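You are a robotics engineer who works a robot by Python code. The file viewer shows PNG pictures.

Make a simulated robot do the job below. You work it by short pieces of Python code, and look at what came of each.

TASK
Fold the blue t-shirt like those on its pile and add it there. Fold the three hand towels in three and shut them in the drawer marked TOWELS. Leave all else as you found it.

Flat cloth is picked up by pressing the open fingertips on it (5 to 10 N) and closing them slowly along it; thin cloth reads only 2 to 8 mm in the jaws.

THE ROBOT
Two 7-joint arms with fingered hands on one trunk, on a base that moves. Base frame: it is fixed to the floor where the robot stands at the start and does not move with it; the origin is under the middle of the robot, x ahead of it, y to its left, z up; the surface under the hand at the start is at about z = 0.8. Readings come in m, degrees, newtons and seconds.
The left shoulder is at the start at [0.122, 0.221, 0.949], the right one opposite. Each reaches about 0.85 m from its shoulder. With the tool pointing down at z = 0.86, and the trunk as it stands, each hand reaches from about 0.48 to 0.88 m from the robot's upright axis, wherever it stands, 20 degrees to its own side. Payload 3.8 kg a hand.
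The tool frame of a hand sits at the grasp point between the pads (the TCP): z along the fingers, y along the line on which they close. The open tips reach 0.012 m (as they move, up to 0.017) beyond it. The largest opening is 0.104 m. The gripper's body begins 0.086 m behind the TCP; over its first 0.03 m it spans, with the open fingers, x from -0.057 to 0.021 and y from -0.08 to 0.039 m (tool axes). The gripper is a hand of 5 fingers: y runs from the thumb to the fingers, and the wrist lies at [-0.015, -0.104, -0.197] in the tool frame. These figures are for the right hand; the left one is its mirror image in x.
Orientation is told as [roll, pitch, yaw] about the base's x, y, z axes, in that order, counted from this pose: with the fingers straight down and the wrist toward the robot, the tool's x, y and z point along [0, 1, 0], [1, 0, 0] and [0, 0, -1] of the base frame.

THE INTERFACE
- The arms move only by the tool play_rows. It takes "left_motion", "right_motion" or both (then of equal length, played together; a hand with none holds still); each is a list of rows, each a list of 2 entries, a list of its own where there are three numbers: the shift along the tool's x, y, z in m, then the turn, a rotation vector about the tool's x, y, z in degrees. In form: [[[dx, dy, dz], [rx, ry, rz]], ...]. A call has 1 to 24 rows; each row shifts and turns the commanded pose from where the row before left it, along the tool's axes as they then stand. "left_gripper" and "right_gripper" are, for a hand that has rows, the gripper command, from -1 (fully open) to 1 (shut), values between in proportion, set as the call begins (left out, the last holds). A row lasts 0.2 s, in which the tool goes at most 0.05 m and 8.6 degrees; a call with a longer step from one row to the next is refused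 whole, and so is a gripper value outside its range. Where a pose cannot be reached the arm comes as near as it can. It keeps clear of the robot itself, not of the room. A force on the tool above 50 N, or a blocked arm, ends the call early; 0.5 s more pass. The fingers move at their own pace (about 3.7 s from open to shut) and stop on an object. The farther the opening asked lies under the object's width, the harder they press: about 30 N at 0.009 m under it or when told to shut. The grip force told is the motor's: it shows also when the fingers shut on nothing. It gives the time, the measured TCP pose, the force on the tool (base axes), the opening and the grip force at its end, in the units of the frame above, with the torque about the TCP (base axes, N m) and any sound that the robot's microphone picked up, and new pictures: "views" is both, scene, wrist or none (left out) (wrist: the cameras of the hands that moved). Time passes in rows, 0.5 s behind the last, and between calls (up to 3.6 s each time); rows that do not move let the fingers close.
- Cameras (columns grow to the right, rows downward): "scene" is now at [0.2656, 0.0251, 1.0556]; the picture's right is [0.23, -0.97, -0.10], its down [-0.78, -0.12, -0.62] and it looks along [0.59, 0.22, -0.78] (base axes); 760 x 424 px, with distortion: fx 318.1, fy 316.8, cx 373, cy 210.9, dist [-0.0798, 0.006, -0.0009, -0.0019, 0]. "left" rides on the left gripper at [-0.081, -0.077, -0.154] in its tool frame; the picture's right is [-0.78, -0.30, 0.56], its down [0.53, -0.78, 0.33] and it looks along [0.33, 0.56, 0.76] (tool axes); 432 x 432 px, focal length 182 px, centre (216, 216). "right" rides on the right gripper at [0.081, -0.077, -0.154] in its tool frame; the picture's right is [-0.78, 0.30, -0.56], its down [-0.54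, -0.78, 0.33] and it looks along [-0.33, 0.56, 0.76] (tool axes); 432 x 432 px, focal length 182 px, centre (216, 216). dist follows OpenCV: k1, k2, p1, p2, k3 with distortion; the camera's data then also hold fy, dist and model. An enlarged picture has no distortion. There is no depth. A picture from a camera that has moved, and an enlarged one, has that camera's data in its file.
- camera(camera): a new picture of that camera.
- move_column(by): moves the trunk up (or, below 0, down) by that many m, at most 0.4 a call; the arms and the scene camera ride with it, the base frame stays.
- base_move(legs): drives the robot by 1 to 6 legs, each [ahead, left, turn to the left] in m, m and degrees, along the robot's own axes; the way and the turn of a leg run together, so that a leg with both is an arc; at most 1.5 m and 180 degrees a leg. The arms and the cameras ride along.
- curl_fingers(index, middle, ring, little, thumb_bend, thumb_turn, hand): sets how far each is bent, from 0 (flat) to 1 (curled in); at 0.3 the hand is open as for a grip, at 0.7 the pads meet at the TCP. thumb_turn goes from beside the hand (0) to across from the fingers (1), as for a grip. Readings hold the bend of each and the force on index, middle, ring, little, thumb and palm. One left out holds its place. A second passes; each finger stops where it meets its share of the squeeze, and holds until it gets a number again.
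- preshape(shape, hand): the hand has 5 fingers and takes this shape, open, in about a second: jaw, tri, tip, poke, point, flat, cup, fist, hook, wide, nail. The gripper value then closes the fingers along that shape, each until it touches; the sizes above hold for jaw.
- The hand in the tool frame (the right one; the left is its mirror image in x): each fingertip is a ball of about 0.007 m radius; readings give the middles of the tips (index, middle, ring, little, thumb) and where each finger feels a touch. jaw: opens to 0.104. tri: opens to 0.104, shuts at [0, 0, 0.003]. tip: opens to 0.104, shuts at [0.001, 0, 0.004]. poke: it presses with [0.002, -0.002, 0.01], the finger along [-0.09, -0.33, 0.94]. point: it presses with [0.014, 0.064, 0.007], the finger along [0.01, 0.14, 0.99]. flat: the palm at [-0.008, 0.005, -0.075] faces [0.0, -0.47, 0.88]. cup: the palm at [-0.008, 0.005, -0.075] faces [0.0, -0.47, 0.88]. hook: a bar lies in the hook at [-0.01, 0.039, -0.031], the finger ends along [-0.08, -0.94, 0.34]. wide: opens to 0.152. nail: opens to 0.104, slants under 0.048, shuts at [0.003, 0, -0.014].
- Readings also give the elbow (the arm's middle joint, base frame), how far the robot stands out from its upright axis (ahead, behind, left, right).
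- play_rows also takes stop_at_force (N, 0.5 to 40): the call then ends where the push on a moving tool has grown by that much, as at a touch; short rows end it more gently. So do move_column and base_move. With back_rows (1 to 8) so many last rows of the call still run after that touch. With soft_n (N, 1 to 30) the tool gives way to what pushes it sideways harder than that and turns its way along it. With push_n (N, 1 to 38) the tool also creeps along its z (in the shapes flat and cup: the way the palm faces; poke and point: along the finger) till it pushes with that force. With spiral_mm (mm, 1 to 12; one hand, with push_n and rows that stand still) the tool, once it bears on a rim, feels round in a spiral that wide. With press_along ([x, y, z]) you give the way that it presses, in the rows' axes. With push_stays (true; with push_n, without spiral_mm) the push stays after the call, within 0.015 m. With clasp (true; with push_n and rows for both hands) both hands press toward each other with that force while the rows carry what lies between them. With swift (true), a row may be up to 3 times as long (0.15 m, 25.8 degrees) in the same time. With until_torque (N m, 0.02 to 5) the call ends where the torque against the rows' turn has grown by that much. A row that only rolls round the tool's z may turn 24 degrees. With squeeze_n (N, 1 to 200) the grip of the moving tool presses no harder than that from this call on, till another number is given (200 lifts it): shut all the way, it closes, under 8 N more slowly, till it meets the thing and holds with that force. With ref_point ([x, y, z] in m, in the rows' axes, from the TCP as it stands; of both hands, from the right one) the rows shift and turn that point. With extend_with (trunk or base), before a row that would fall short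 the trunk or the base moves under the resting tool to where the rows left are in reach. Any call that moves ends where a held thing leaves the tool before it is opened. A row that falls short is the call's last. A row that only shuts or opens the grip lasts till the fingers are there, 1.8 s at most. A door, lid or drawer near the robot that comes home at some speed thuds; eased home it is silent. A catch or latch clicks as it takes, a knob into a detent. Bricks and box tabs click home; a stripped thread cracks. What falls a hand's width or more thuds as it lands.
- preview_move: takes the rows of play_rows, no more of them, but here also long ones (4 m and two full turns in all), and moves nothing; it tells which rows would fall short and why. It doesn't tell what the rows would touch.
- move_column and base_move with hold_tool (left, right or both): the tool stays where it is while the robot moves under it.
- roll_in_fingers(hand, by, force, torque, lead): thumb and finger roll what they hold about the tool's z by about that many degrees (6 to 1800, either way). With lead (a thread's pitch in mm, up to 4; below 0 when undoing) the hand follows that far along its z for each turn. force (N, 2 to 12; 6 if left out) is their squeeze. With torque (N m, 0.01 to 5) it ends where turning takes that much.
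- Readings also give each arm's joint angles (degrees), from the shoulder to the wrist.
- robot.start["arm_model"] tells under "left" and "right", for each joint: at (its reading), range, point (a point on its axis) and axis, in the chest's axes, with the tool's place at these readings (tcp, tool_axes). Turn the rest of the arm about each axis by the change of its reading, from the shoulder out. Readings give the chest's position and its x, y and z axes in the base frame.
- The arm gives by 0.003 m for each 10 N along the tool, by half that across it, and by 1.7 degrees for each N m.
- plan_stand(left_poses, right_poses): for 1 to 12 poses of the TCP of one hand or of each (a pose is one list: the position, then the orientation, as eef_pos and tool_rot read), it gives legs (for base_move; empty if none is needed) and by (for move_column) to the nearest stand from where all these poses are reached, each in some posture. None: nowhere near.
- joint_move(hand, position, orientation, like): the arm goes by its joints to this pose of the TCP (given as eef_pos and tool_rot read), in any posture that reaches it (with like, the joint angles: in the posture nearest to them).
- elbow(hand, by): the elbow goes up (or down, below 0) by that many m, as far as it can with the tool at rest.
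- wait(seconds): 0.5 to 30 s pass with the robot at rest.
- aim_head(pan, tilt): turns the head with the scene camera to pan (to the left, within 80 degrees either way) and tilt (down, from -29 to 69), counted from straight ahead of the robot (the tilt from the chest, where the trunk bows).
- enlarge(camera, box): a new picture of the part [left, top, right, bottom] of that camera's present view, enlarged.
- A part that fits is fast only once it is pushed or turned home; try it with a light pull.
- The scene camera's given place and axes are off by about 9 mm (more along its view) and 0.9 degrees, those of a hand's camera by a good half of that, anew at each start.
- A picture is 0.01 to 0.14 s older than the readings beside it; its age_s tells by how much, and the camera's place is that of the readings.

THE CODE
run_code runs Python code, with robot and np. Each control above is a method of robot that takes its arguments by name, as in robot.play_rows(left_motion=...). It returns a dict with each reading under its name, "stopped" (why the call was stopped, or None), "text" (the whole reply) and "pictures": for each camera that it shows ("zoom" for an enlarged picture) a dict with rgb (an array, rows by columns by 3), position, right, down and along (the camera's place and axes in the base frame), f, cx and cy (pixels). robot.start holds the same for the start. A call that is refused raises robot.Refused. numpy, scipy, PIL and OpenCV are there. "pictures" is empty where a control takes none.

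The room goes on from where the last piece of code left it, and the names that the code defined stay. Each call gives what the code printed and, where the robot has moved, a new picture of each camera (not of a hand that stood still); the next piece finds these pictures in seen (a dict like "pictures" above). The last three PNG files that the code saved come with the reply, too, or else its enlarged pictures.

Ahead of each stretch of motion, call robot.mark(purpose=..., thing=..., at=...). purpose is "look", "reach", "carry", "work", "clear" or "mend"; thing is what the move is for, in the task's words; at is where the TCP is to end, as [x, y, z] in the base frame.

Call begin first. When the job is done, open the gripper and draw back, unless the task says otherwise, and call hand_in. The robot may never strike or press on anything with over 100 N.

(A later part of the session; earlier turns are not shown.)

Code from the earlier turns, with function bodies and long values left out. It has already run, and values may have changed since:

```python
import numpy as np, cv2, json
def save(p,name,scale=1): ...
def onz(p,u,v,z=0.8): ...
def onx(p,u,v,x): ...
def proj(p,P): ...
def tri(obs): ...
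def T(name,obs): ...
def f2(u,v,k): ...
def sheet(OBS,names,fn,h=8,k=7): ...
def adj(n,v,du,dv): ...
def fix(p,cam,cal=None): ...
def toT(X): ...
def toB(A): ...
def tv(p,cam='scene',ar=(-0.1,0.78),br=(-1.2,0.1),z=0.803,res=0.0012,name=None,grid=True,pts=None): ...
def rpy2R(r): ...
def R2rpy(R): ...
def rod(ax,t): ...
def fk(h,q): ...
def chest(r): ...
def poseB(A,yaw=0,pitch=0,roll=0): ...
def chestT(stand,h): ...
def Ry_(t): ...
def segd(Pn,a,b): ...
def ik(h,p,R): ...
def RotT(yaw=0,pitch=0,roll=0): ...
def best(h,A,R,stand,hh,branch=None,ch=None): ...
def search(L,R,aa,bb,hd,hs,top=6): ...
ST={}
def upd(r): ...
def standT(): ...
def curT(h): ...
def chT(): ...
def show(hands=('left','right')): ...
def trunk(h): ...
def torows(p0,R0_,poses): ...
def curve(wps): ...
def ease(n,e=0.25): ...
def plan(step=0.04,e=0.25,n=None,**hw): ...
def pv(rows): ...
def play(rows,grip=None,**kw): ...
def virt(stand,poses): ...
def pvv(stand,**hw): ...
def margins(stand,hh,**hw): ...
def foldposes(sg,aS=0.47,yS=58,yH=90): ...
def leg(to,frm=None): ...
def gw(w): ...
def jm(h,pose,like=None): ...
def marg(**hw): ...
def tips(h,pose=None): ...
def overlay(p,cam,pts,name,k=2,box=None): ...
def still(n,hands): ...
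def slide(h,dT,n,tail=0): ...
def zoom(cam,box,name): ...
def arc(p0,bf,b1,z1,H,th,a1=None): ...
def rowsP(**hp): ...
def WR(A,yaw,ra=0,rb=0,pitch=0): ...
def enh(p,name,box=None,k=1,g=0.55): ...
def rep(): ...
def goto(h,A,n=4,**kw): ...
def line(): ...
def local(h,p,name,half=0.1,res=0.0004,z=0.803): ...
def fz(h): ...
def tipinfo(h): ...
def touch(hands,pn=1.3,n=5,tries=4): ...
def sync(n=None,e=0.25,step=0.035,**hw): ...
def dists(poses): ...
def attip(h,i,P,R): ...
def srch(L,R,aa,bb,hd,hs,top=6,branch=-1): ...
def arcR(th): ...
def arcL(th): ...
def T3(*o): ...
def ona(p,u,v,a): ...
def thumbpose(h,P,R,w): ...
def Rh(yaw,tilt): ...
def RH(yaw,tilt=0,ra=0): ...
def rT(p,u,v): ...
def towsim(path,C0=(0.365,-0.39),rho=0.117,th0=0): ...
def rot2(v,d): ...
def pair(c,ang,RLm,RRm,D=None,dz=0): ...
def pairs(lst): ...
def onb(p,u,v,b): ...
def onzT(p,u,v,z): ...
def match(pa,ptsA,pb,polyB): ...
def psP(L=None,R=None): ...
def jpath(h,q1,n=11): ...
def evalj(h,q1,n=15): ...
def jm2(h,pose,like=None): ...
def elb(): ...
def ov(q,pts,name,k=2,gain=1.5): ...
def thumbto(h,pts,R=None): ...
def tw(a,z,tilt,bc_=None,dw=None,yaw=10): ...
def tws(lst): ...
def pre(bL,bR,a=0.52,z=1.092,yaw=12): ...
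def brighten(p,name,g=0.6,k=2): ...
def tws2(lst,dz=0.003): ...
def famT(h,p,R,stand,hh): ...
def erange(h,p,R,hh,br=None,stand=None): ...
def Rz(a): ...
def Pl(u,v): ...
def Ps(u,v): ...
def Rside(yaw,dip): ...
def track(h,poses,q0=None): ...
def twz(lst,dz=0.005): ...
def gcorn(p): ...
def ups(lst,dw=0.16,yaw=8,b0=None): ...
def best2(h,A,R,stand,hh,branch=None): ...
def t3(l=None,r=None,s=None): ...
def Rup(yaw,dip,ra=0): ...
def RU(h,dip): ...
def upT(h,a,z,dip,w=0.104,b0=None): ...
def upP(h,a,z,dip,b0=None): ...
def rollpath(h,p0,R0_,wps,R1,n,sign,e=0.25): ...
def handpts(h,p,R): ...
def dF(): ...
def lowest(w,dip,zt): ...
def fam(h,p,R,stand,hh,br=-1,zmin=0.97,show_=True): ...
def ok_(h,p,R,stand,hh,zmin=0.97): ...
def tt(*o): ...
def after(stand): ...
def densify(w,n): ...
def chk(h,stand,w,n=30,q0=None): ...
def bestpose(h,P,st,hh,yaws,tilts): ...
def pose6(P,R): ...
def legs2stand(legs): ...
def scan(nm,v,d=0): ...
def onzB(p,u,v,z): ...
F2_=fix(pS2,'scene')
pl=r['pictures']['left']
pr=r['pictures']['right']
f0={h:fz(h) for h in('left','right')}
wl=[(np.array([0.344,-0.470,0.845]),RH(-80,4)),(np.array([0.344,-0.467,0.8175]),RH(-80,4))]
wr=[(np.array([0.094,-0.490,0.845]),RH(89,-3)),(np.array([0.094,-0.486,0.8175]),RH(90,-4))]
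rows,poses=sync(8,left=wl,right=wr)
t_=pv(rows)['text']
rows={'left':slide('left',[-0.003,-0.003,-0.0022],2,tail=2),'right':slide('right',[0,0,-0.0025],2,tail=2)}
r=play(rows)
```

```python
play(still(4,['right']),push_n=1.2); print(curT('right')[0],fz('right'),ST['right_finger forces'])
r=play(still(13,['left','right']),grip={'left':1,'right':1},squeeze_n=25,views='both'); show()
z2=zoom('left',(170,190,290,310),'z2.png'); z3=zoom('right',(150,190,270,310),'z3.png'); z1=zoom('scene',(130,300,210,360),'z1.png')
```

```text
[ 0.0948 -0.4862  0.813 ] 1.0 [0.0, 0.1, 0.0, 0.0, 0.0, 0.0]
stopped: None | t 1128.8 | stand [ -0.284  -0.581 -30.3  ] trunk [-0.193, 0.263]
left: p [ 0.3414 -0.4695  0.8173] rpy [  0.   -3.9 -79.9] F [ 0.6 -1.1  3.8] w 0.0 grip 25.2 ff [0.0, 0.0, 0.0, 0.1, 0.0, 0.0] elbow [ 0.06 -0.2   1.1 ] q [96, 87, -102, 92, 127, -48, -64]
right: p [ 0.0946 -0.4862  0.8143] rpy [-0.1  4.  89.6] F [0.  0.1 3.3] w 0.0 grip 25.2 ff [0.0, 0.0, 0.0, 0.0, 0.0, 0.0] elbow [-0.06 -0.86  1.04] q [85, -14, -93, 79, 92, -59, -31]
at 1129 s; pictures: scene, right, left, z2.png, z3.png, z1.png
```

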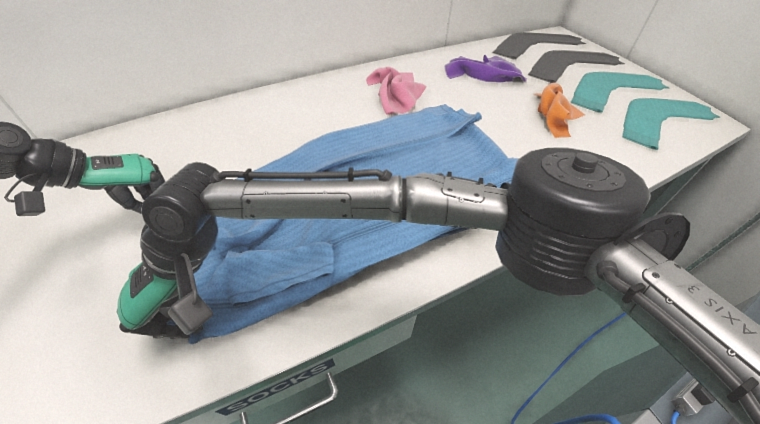

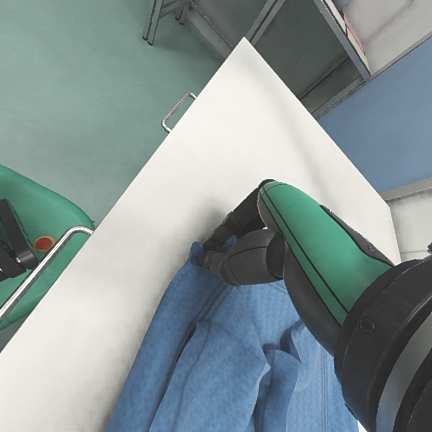

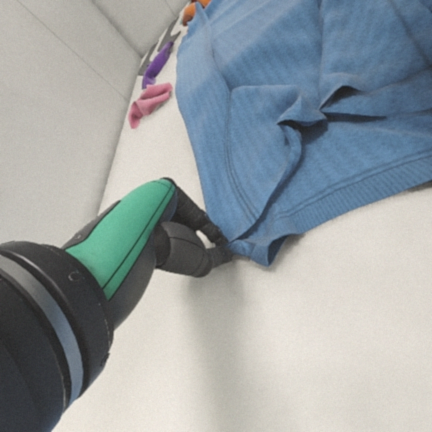

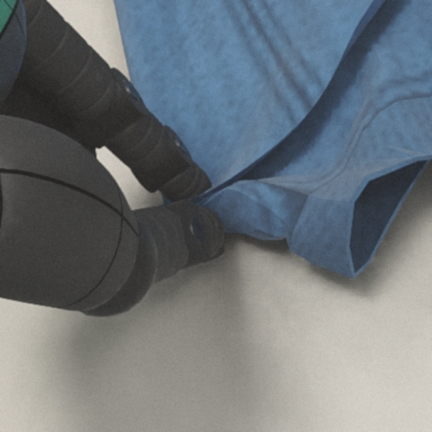

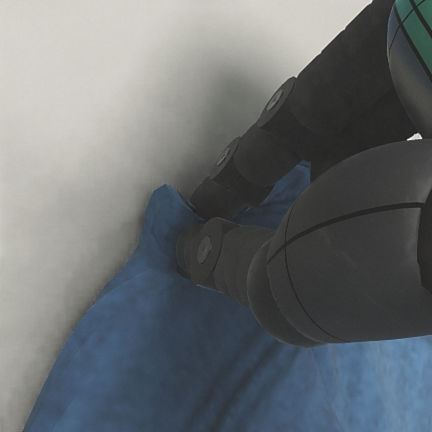

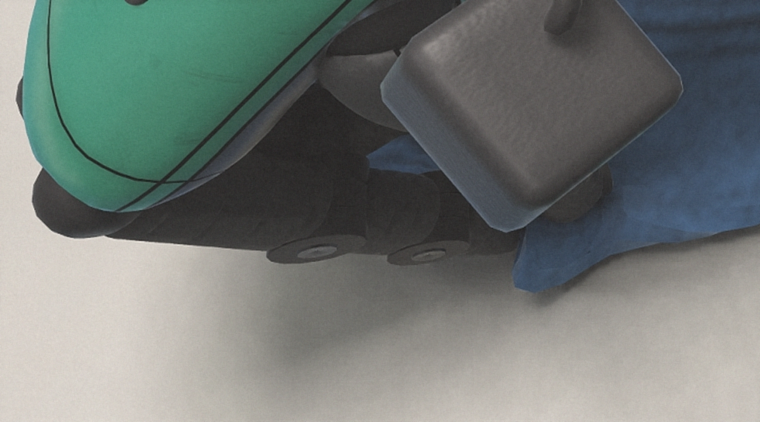

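```python
robot.mark(purpose='work',thing='blue t-shirt',at=[float(v) for v in toB([0.335,-1.045,0.885])])
wl=[(np.array([0.342,-0.466,0.84]),RH(-80,3)),(np.array([0.345,-0.425,0.875]),RH(-80,0))]
wr=[(np.array([0.094,-0.483,0.84]),RH(88,2)),(np.array([0.094,-0.442,0.875]),RH(78,22))]
rows,poses=sync(8,left=wl,right=wr)
for h in poses: print(h,track(h,poses[h]))
t_=pv(rows)['text']; print(t_[:100])
if t_.startswith('every row'):
    r=play(rows,views='both'); show(); p=r['pictures']['scene']; pl=r['pictures']['left']
    save(p,'s.png',2); z2=zoom('left',(150,0,432,290),'z2.png'); z1=zoom('scene',(400,80,560,230),'z1.png')
```

```text
left {'margin': -46, 'q': [188, 80, -193, 91, 134, -55, -66], 'elbow_low': 1.098, 'dmax': 0.477}
right {'margin': 11, 'q': [86, -12, -92, 81, 93, -58, -31], 'elbow_low': 1.033, 'dmax': 0.512}
every row is in reach
left fingertips at the last pose, as now bent (base frame): [[0.807, -0.162, 0
stopped: None | t 1130.9 | stand [ -0.284  -0.581 -30.3  ] trunk [-0.193, 0.263]
left: p [ 0.3454 -0.4259  0.8729] rpy [ -0.3  -0.3 -80.2] F [-0.1 -1.1  0.6] w 0.0 grip 24.9 ff [0.1, 0.0, 0.1, 0.1, 0.0, 0.0] elbow [ 0.04 -0.18  1.11] q [99, 91, -96, 91, 122, -62, -60]
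right: p [ 0.0947 -0.4423  0.8733] rpy [  0.1 -22.3  78.4] F [-0.5  0.3 -1.2] w 0.0 grip 25.1 ff [0.0, 0.1, 0.0, 0.0, 0.1, 0.0] elbow [-0.09 -0.9   1.  ] q [77, -4, -87, 93, 86, -38, -22]
at 1131 s; pictures: scene, right, left, s.png, z2.png, z1.png
```

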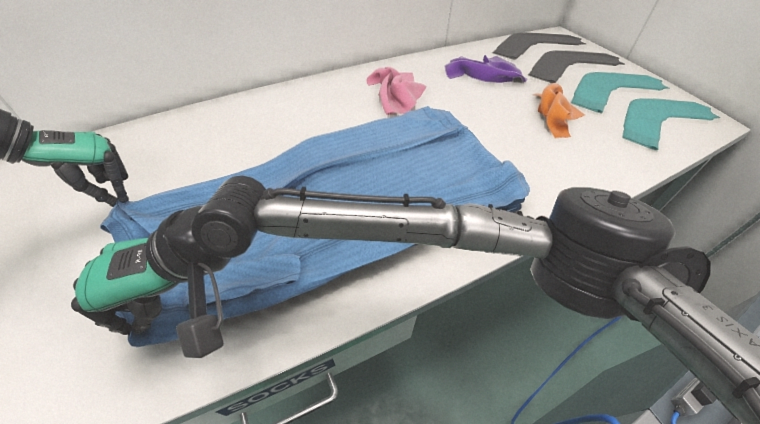

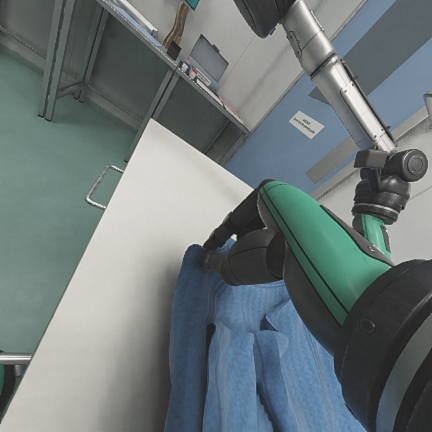

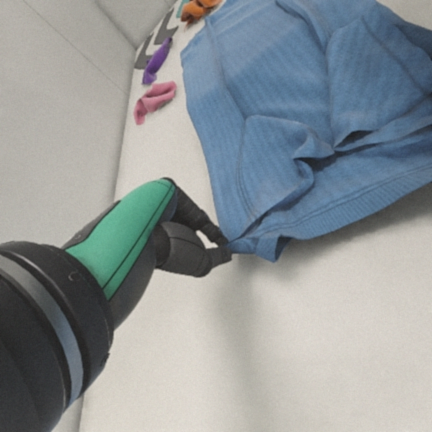

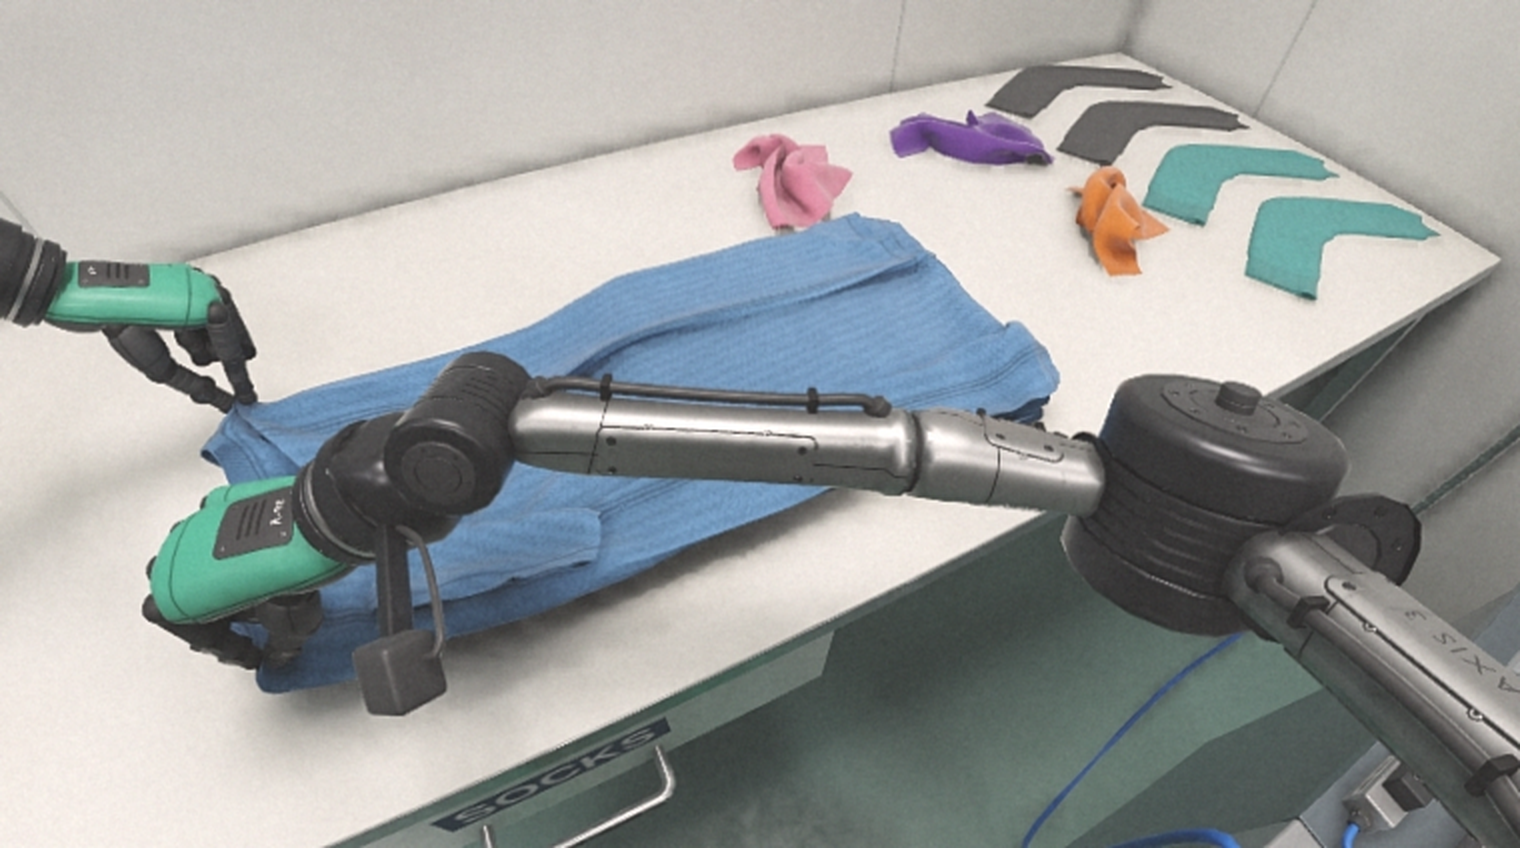

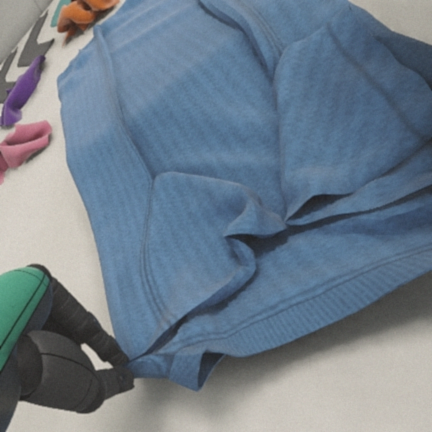

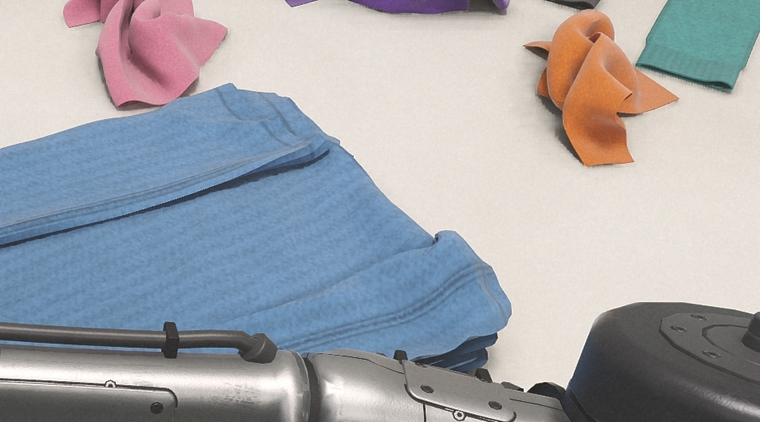

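```python
pile=[np.array(onzT(F2_,u/2,v/2,0.843)) for u,v in [(700,520),(1048,403),(1032,353),(945,265),(890,232),(616,298)]]
print(np.round(pile,3))
tv(p,name='tv.png',br=(-1.15,-0.65),ar=(0.0,0.45),res=0.0005,z=0.853,pts=pile)
z1=zoom('scene',(440,100,540,210),'z1.png')
```

```text
[[ 0.09  -0.725  0.843]
 [ 0.066 -1.03   0.843]
 [ 0.118 -1.059  0.843]
 [ 0.257 -1.067  0.843]
 [ 0.33  -1.049  0.843]
 [ 0.351 -0.748  0.843]]
at 1131 s; pictures: tv.png, z1.png
```

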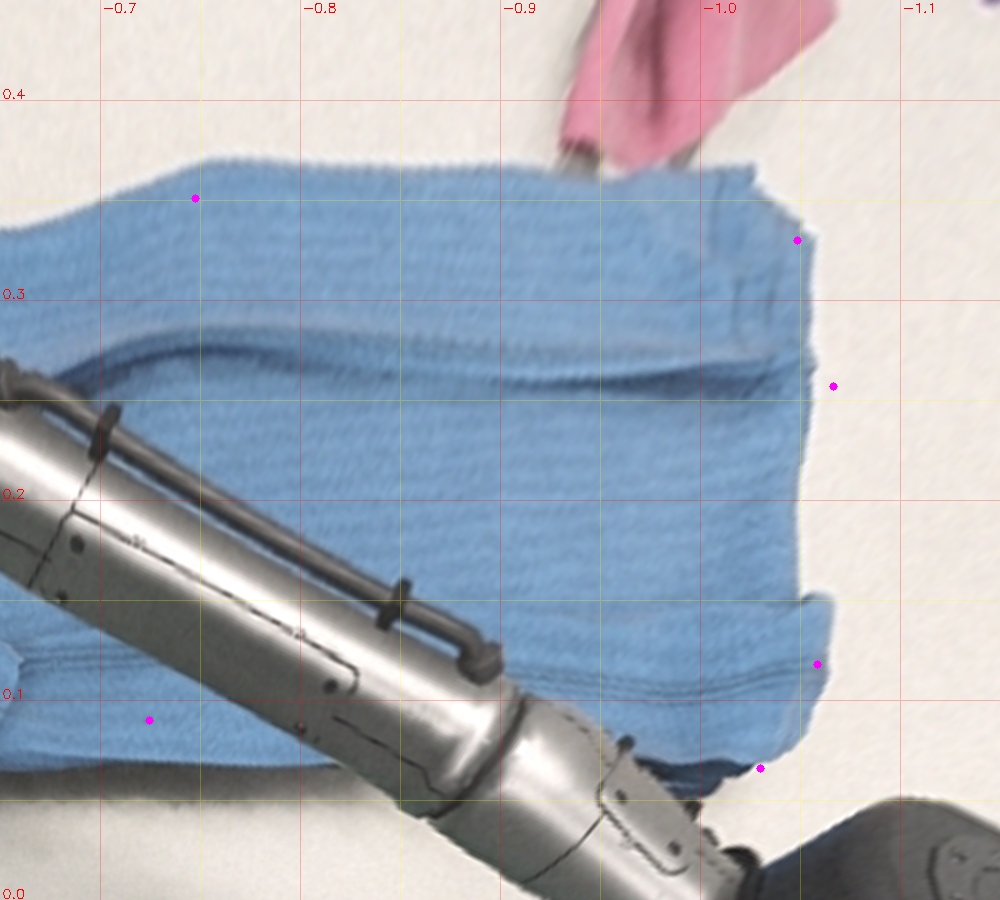

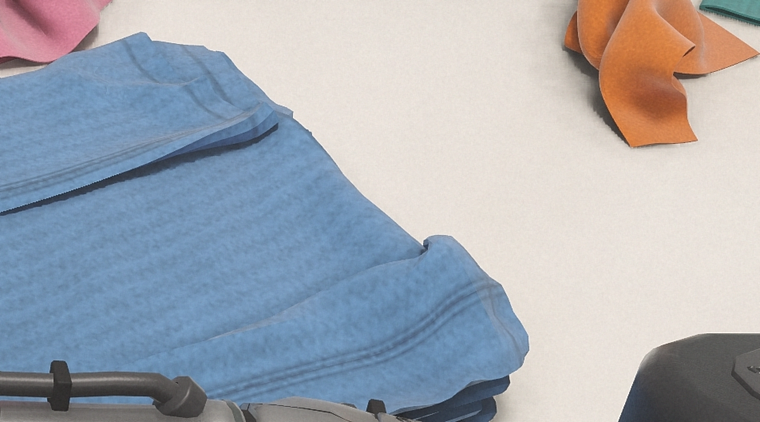

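```python
wl=[(np.array([0.348,-0.411,0.895]),RH(-80,-3))]
wr=[(np.array([0.096,-0.410,0.895]),RH(72,28))]
rows,poses=sync(5,left=wl,right=wr)
t_=pv(rows)['text']; print(t_[:100])
if t_.startswith('every row'):
    r=play(rows,views='both'); show(); p=r['pictures']['scene']; pl=r['pictures']['left']
    tv(p,name='tv.png',br=(-1.15,-0.65),ar=(0.0,0.45),res=0.0005,z=0.853,pts=pile)
    z1=zoom('scene',(430,100,540,220),'z1.png')
```

```text
every row is in reach
left fingertips at the last pose, as now bent (base frame): [[0.807, -0.146, 0
stopped: None | t 1132.5 | stand [ -0.284  -0.581 -30.3  ] trunk [-0.193, 0.263]
left: p [ 0.3477 -0.4098  0.8952] rpy [  0.3   3.1 -80.1] F [-0.3 -1.   0.9] w 0.0 grip 25.1 ff [0.1, 0.0, 0.0, 0.0, 0.1, 0.0] elbow [ 0.04 -0.18  1.11] q [101, 92, -92, 91, 118, -67, -57]
right: p [ 0.0957 -0.4094  0.8953] rpy [ -0.3 -27.9  72.1] F [-0.2  0.2 -1.2] w 0.0 grip 24.7 ff [0.1, 0.0, 0.0, 0.1, 0.0, 0.0] elbow [-0.09 -0.89  0.99] q [76, -6, -88, 96, 70, -32, -4]
at 1133 s; pictures: scene, right, left, tv.png, z1.png
```

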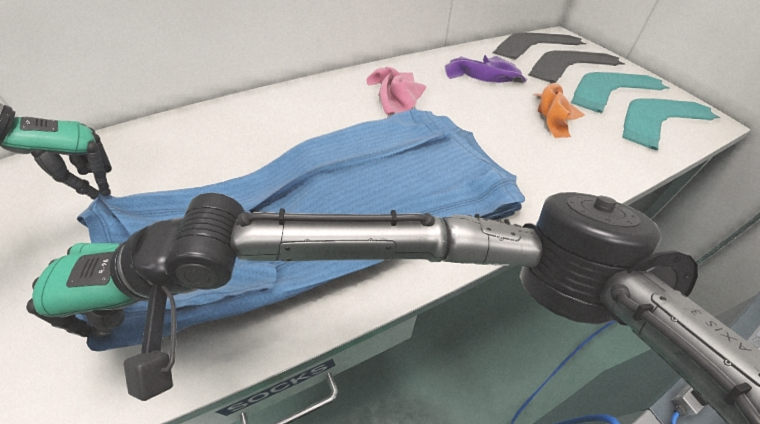

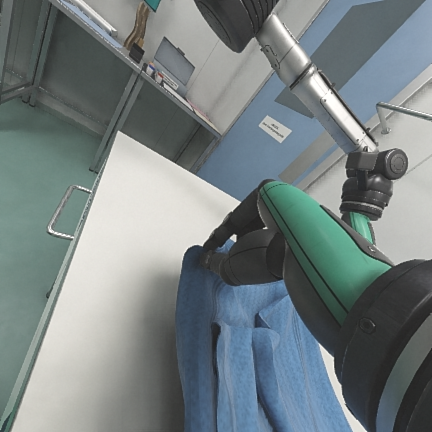

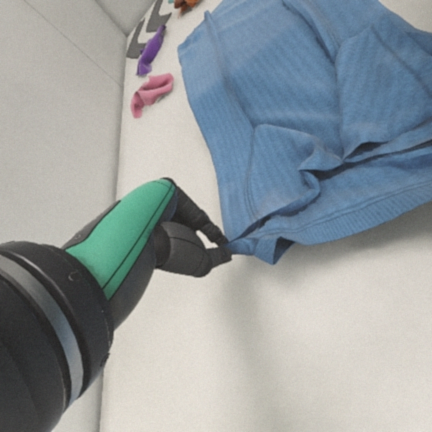

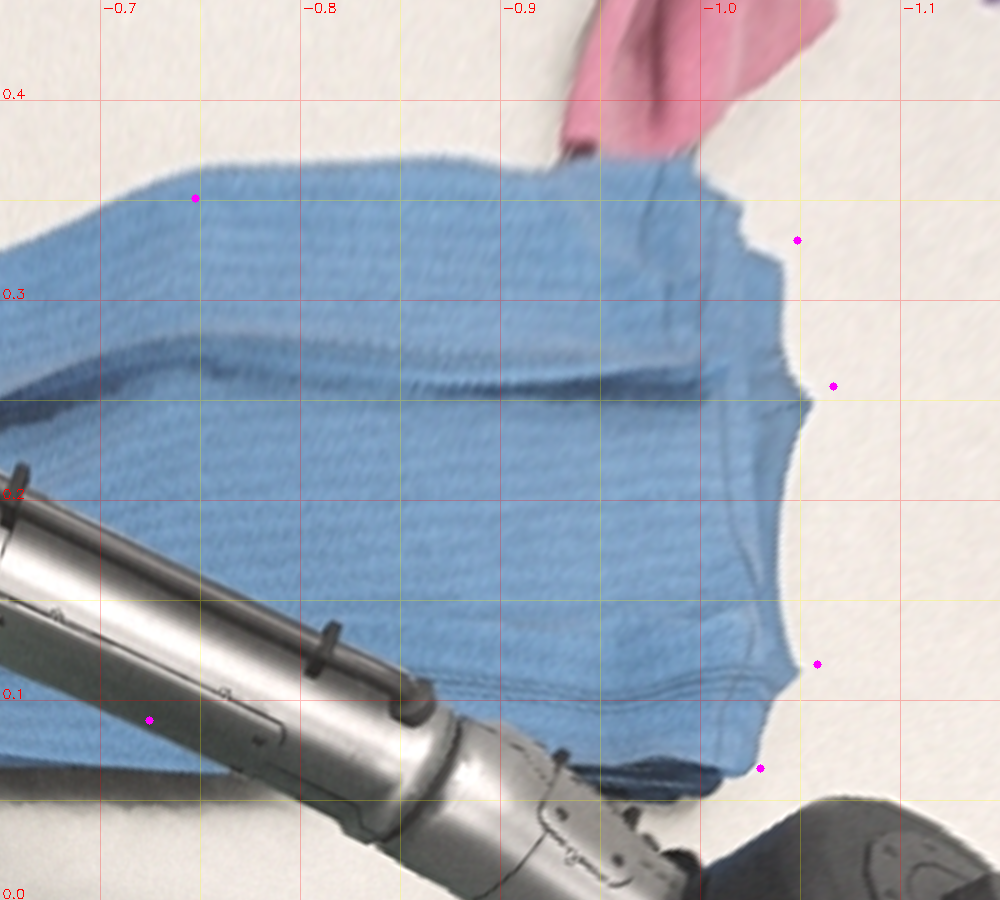

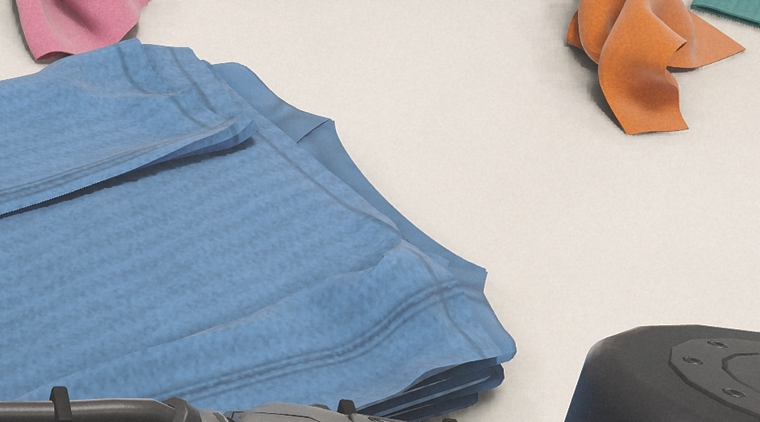

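```python
wl=[(np.array([0.349,-0.455,0.965]),RH(-79,-3)),(np.array([0.349,-0.585,1.02]),RH(-75,0)),(np.array([0.348,-0.745,1.035]),RH(-70,5)),(np.array([0.345,-0.90,1.005]),RH(-65,16)),(np.array([0.341,-1.0,0.945]),RH(-62,27))]
wr=[(np.array([0.095,-0.452,0.965]),RH(72,28)),(np.array([0.094,-0.575,1.02]),RH(72,28)),(np.array([0.092,-0.728,1.035]),RH(72,28)),(np.array([0.089,-0.88,1.005]),RH(68,28)),(np.array([0.085,-0.978,0.945]),RH(64,28))]
rows,poses=sync(left=wl,right=wr,step=0.035)
for h in poses: print(h,track(h,poses[h]))
t_=pv(rows)['text']; print(t_[:100])
if t_.startswith('every row'):
    rows,poses=sync(left=wl[:3],right=wr[:3],step=0.03)
    r=play(rows,views='both'); show(); p=r['pictures']['scene']; save(p,'s.png',2)
```

```text
left {'margin': -37, 'q': [-53, 184, 23, 61, 111, 7, 45], 'elbow_low': 1.115, 'dmax': 0.565}
right {'margin': 18, 'q': [76, -5, -86, 97, 71, -34, -4], 'elbow_low': 0.996, 'dmax': 0.501}
every row is in reach
left fingertips at the last pose, as now bent (base frame): [[0.908, -0.729, 0
stopped: None | t 1135.9 | stand [ -0.284  -0.581 -30.3  ] trunk [-0.193, 0.263]
left: p [ 0.3484 -0.7459  1.0347] rpy [ -0.1  -4.7 -70.2] F [-0.  -0.7  0.6] w 0.0 grip 24.5 ff [0.0, 0.0, 0.1, 0.0, 0.1, 0.0] elbow [ 0.16 -0.35  1.16] q [112, 50, -89, 84, 101, -60, -6]
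right: p [ 0.0916 -0.7287  1.0352] rpy [  0.3 -28.   71.5] F [-0.4  0.9 -0.9] w 0.0 grip 24.6 ff [0.0, 0.1, 0.0, 0.1, 0.0, 0.0] elbow [-0.22 -1.06  1.03] q [78, 36, -56, 109, 117, -61, -38]
at 1136 s; pictures: scene, right, left, s.png
```

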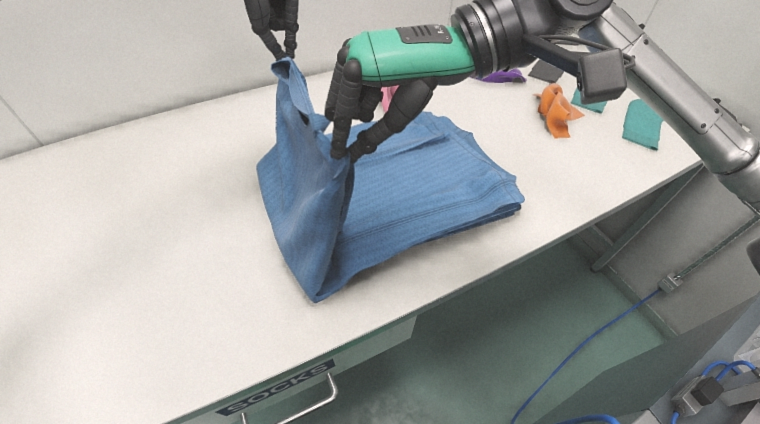

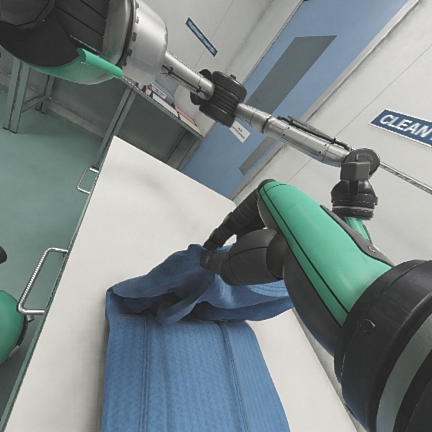

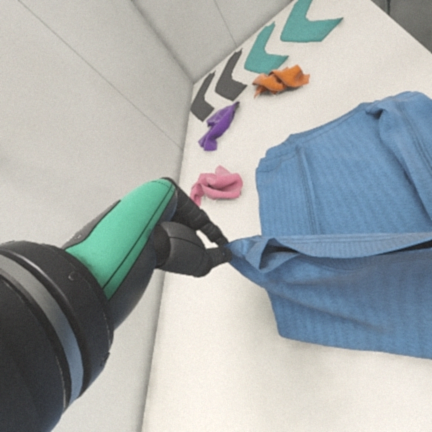

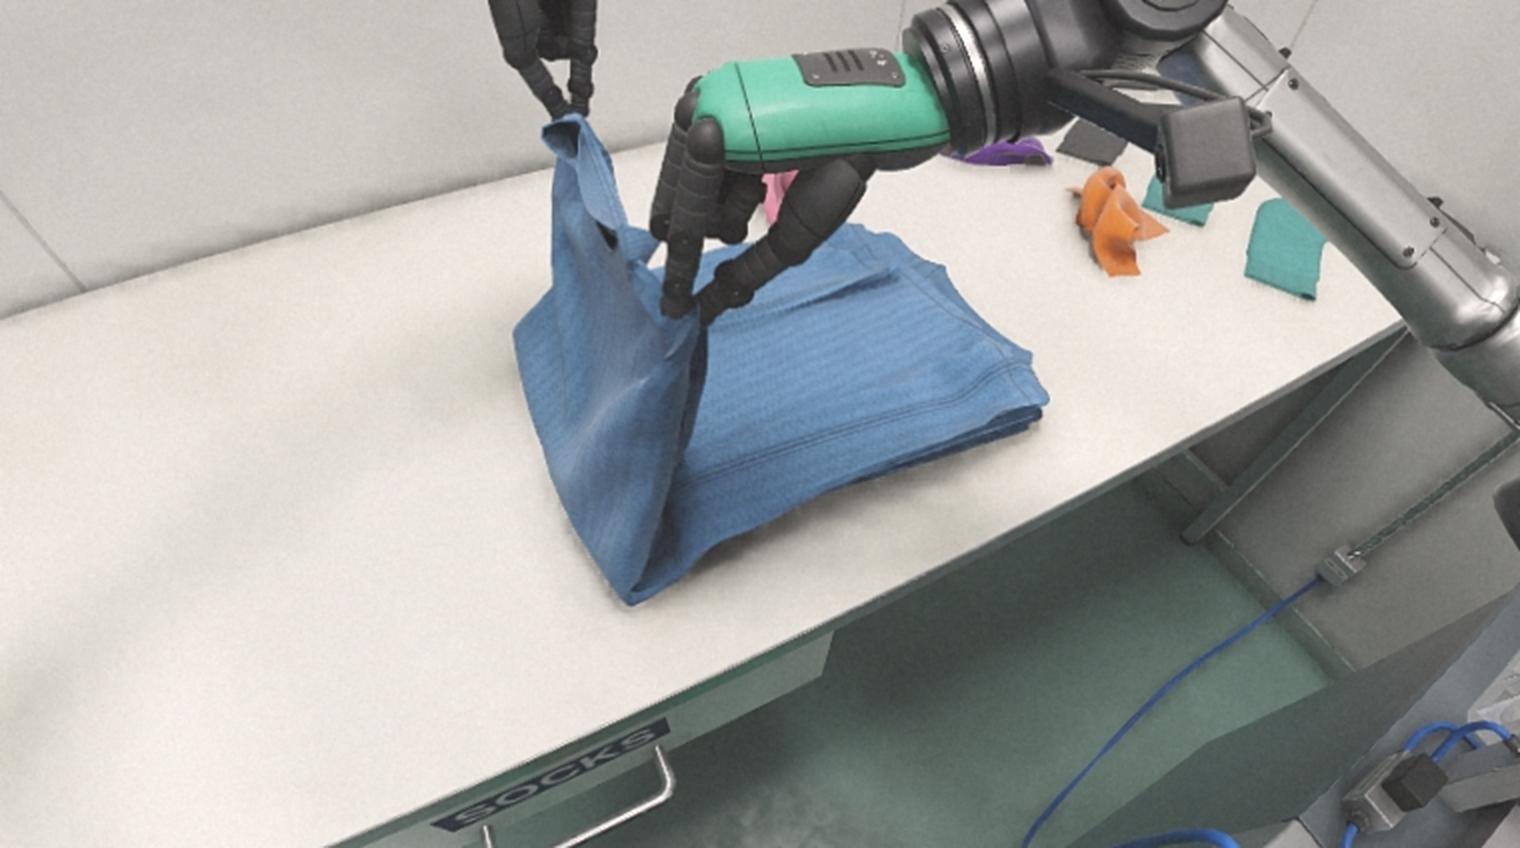

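```python
r=upd(robot.elbow(hand='right',by=0.08))
wl=[(np.array([0.346,-0.86,1.065]),RH(-66,12)),(np.array([0.343,-0.955,1.045]),RH(-63,22)),(np.array([0.341,-1.015,0.975]),RH(-62,29))]
wr=[(np.array([0.090,-0.842,1.065]),RH(69,28)),(np.array([0.087,-0.935,1.045]),RH(66,28)),(np.array([0.085,-0.993,0.975]),RH(63,28))]
rows,poses=sync(left=wl,right=wr,step=0.028)
for h in poses: print(h,track(h,poses[h]))
t_=pv(rows)['text']; print(t_[:100])
if t_.startswith('every row'):
    r=play(rows,views='both'); show(); p=r['pictures']['scene']; save(p,'s.png',2); save(r['pictures']['right'],'r.png',2)
```

```text
left {'margin': 37, 'q': [96, 14, -85, 58, 60, -28, 27], 'elbow_low': 1.094, 'dmax': 0.571}
right {'margin': 9, 'q': [107, 58, -92, 88, 155, -70, -75], 'elbow_low': 1.109, 'dmax': 0.507}
every row is in reach
left fingertips at the last pose, as now bent (base frame): [[0.911, -0.744, 0
stopped: None | t 1140.6 | stand [ -0.284  -0.581 -30.3  ] trunk [-0.193, 0.263]
left: p [ 0.3421 -1.0158  0.9763] rpy [  0.1 -29.2 -61.8] F [ 1.1 -0.5  0.1] w 0.0 grip 25.2 ff [0.0, 0.0, 0.0, 0.0, 0.1, 0.0] elbow [ 0.15 -0.54  1.12] q [102, 14, -96, 58, 64, -23, 34]
right: p [ 0.0857 -0.9928  0.9741] rpy [  0.1 -28.   62.9] F [-0.2  0.5 -1. ] w 0.0 grip 24.9 ff [0.1, 0.1, 0.0, 0.0, 0.0, 0.1] elbow [-0.31 -1.1   1.08] q [88, 58, -74, 82, 145, -74, -77]
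at 1141 s; pictures: scene, right, left, s.png, r.png
```

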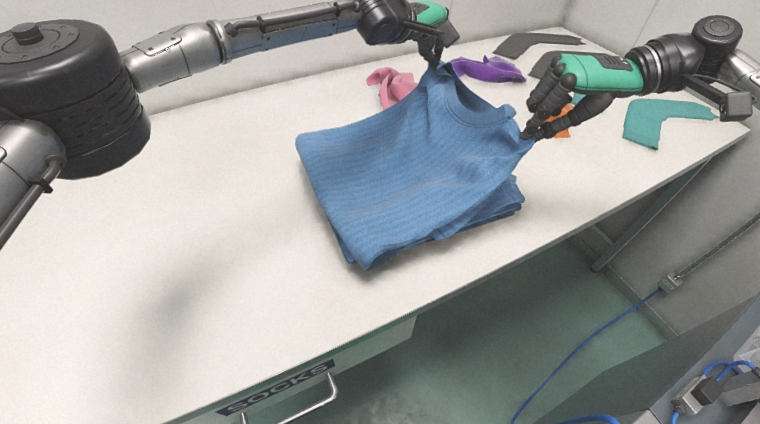

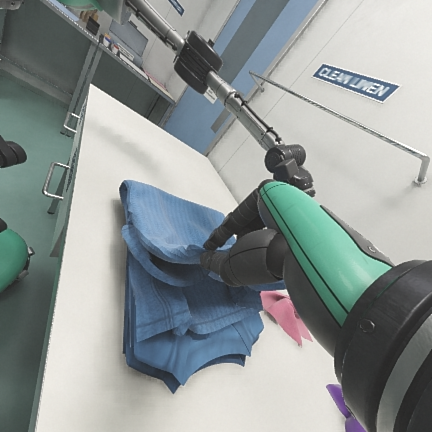

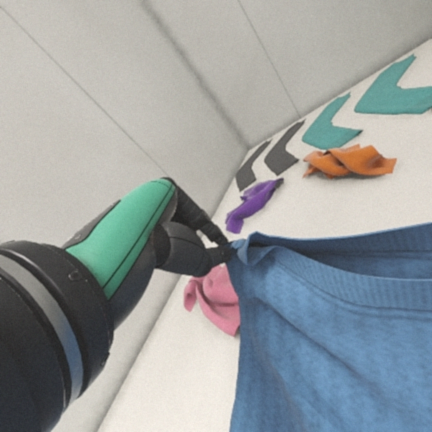

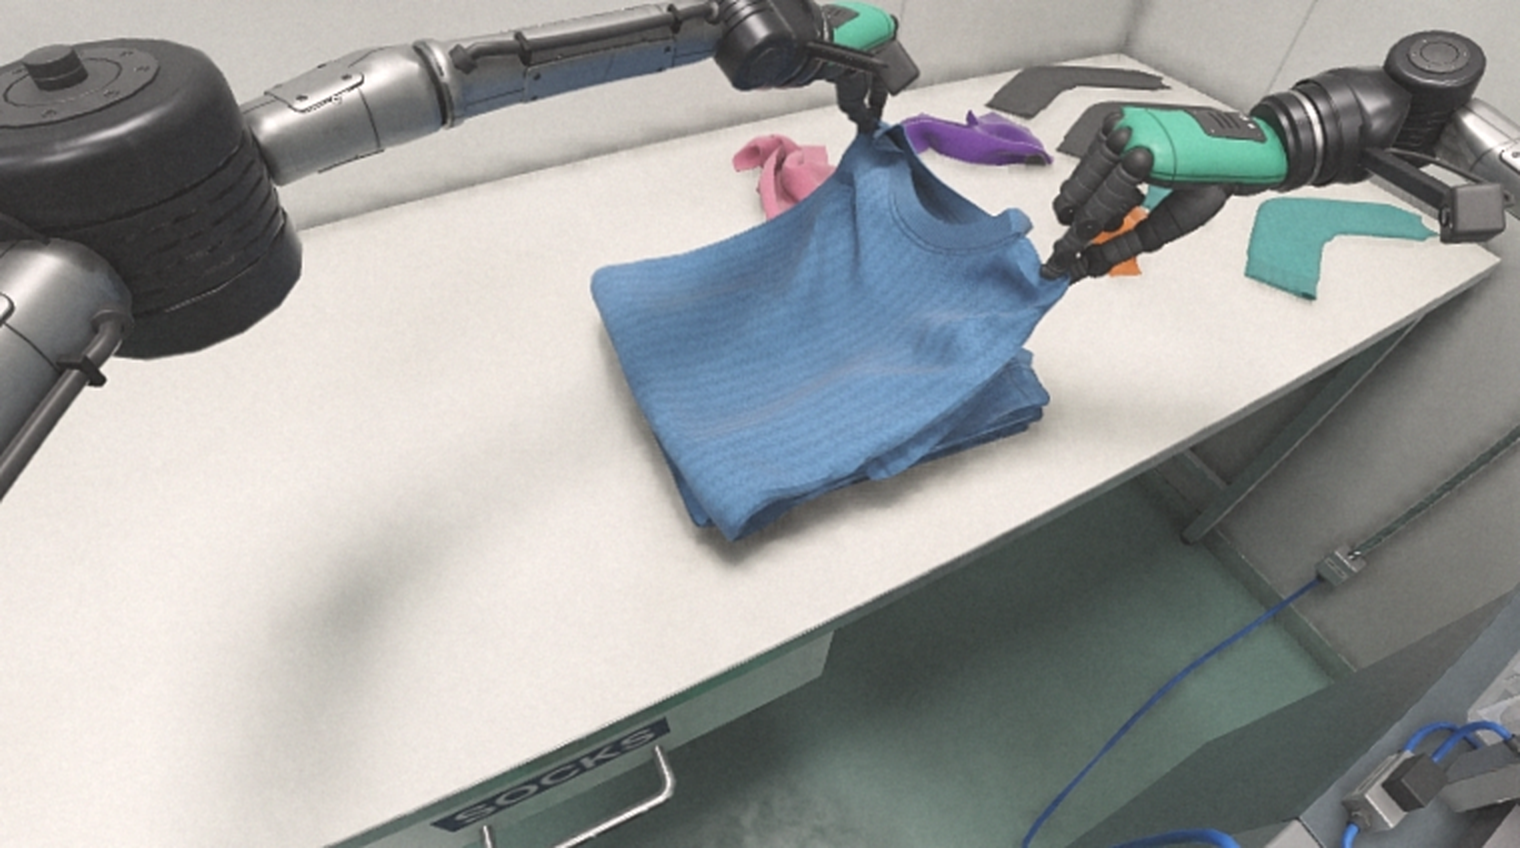

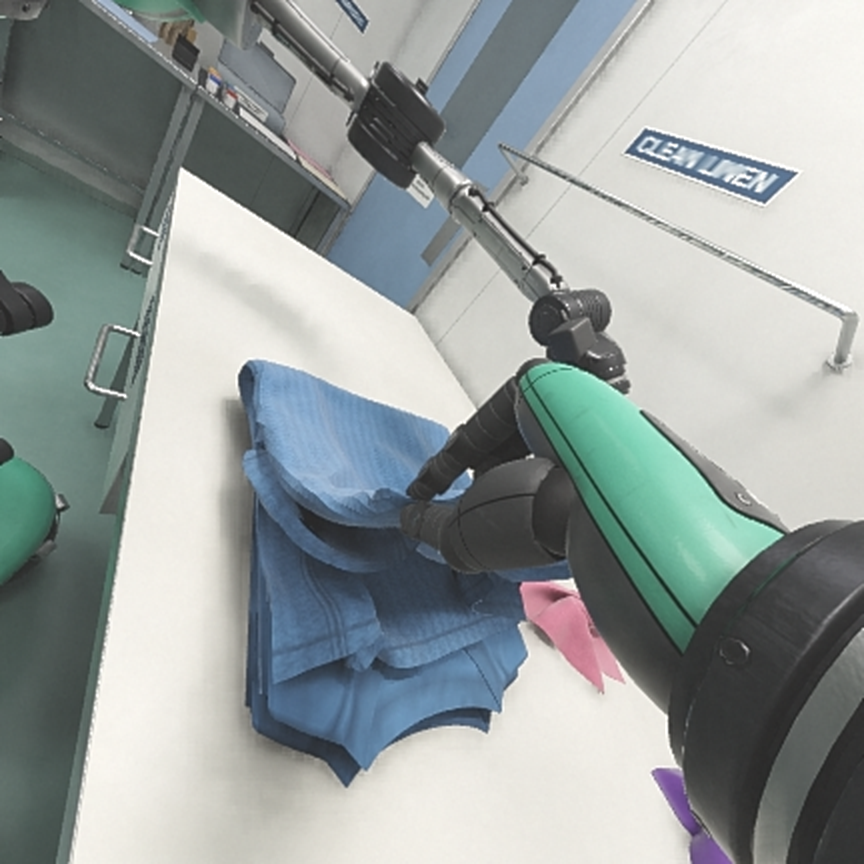

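```python
wl=[(np.array([0.341,-1.036,0.935]),RH(-62,31)),(np.array([0.340,-1.046,0.897]),RH(-62,33))]
wr=[(np.array([0.086,-1.014,0.935]),RH(62,28)),(np.array([0.086,-1.024,0.897]),RH(61,28))]
rows,poses=sync(7,left=wl,right=wr)
for h in poses: print(h,track(h,poses[h]))
t_=pv(rows)['text']; print(t_[:100])
if t_.startswith('every row'):
    r=play(rows,views='both'); show(); p=r['pictures']['scene']; pl=r['pictures']['left']; pr=r['pictures']['right']
    z1=zoom('scene',(280,70,580,290),'z1.png'); z3=zoom('right',(110,160,310,360),'z3.png')
    tv(p,name='tv.png',br=(-1.15,-0.65),ar=(0.0,0.45),res=0.0005,z=0.87,pts=pile)
```

```text
left {'margin': 28, 'q': [92, 5, -96, 46, 48, -13, 43], 'elbow_low': 1.066, 'dmax': 0.595}
right {'margin': 18, 'q': [88, 58, -76, 81, 146, -74, -79], 'elbow_low': 1.051, 'dmax': 0.531}
every row is in reach
left fingertips at the last pose, as now bent (base frame): [[0.915, -0.774, 0
stopped: None | t 1142.8 | stand [ -0.284  -0.581 -30.3  ] trunk [-0.193, 0.263]
left: p [ 0.3406 -1.0454  0.8967] rpy [ -0.1 -32.9 -61.8] F [ 1.1 -0.3 -0.1] w 0.0 grip 25.4 ff [0.0, 0.0, 0.0, 0.0, 0.1, 0.1] elbow [ 0.13 -0.57  1.07] q [92, 6, -95, 46, 48, -13, 43]
right: p [ 0.0861 -1.0237  0.8974] rpy [ -0.1 -27.9  61. ] F [-0.6  0.6 -0.6] w 0.0 grip 24.9 ff [0.0, 0.0, 0.0, 0.1, 0.0, 0.0] elbow [-0.3  -1.09  1.06] q [81, 56, -76, 74, 146, -73, -88]
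at 1144 s; pictures: scene, right, left, z1.png, z3.png, tv.png
```

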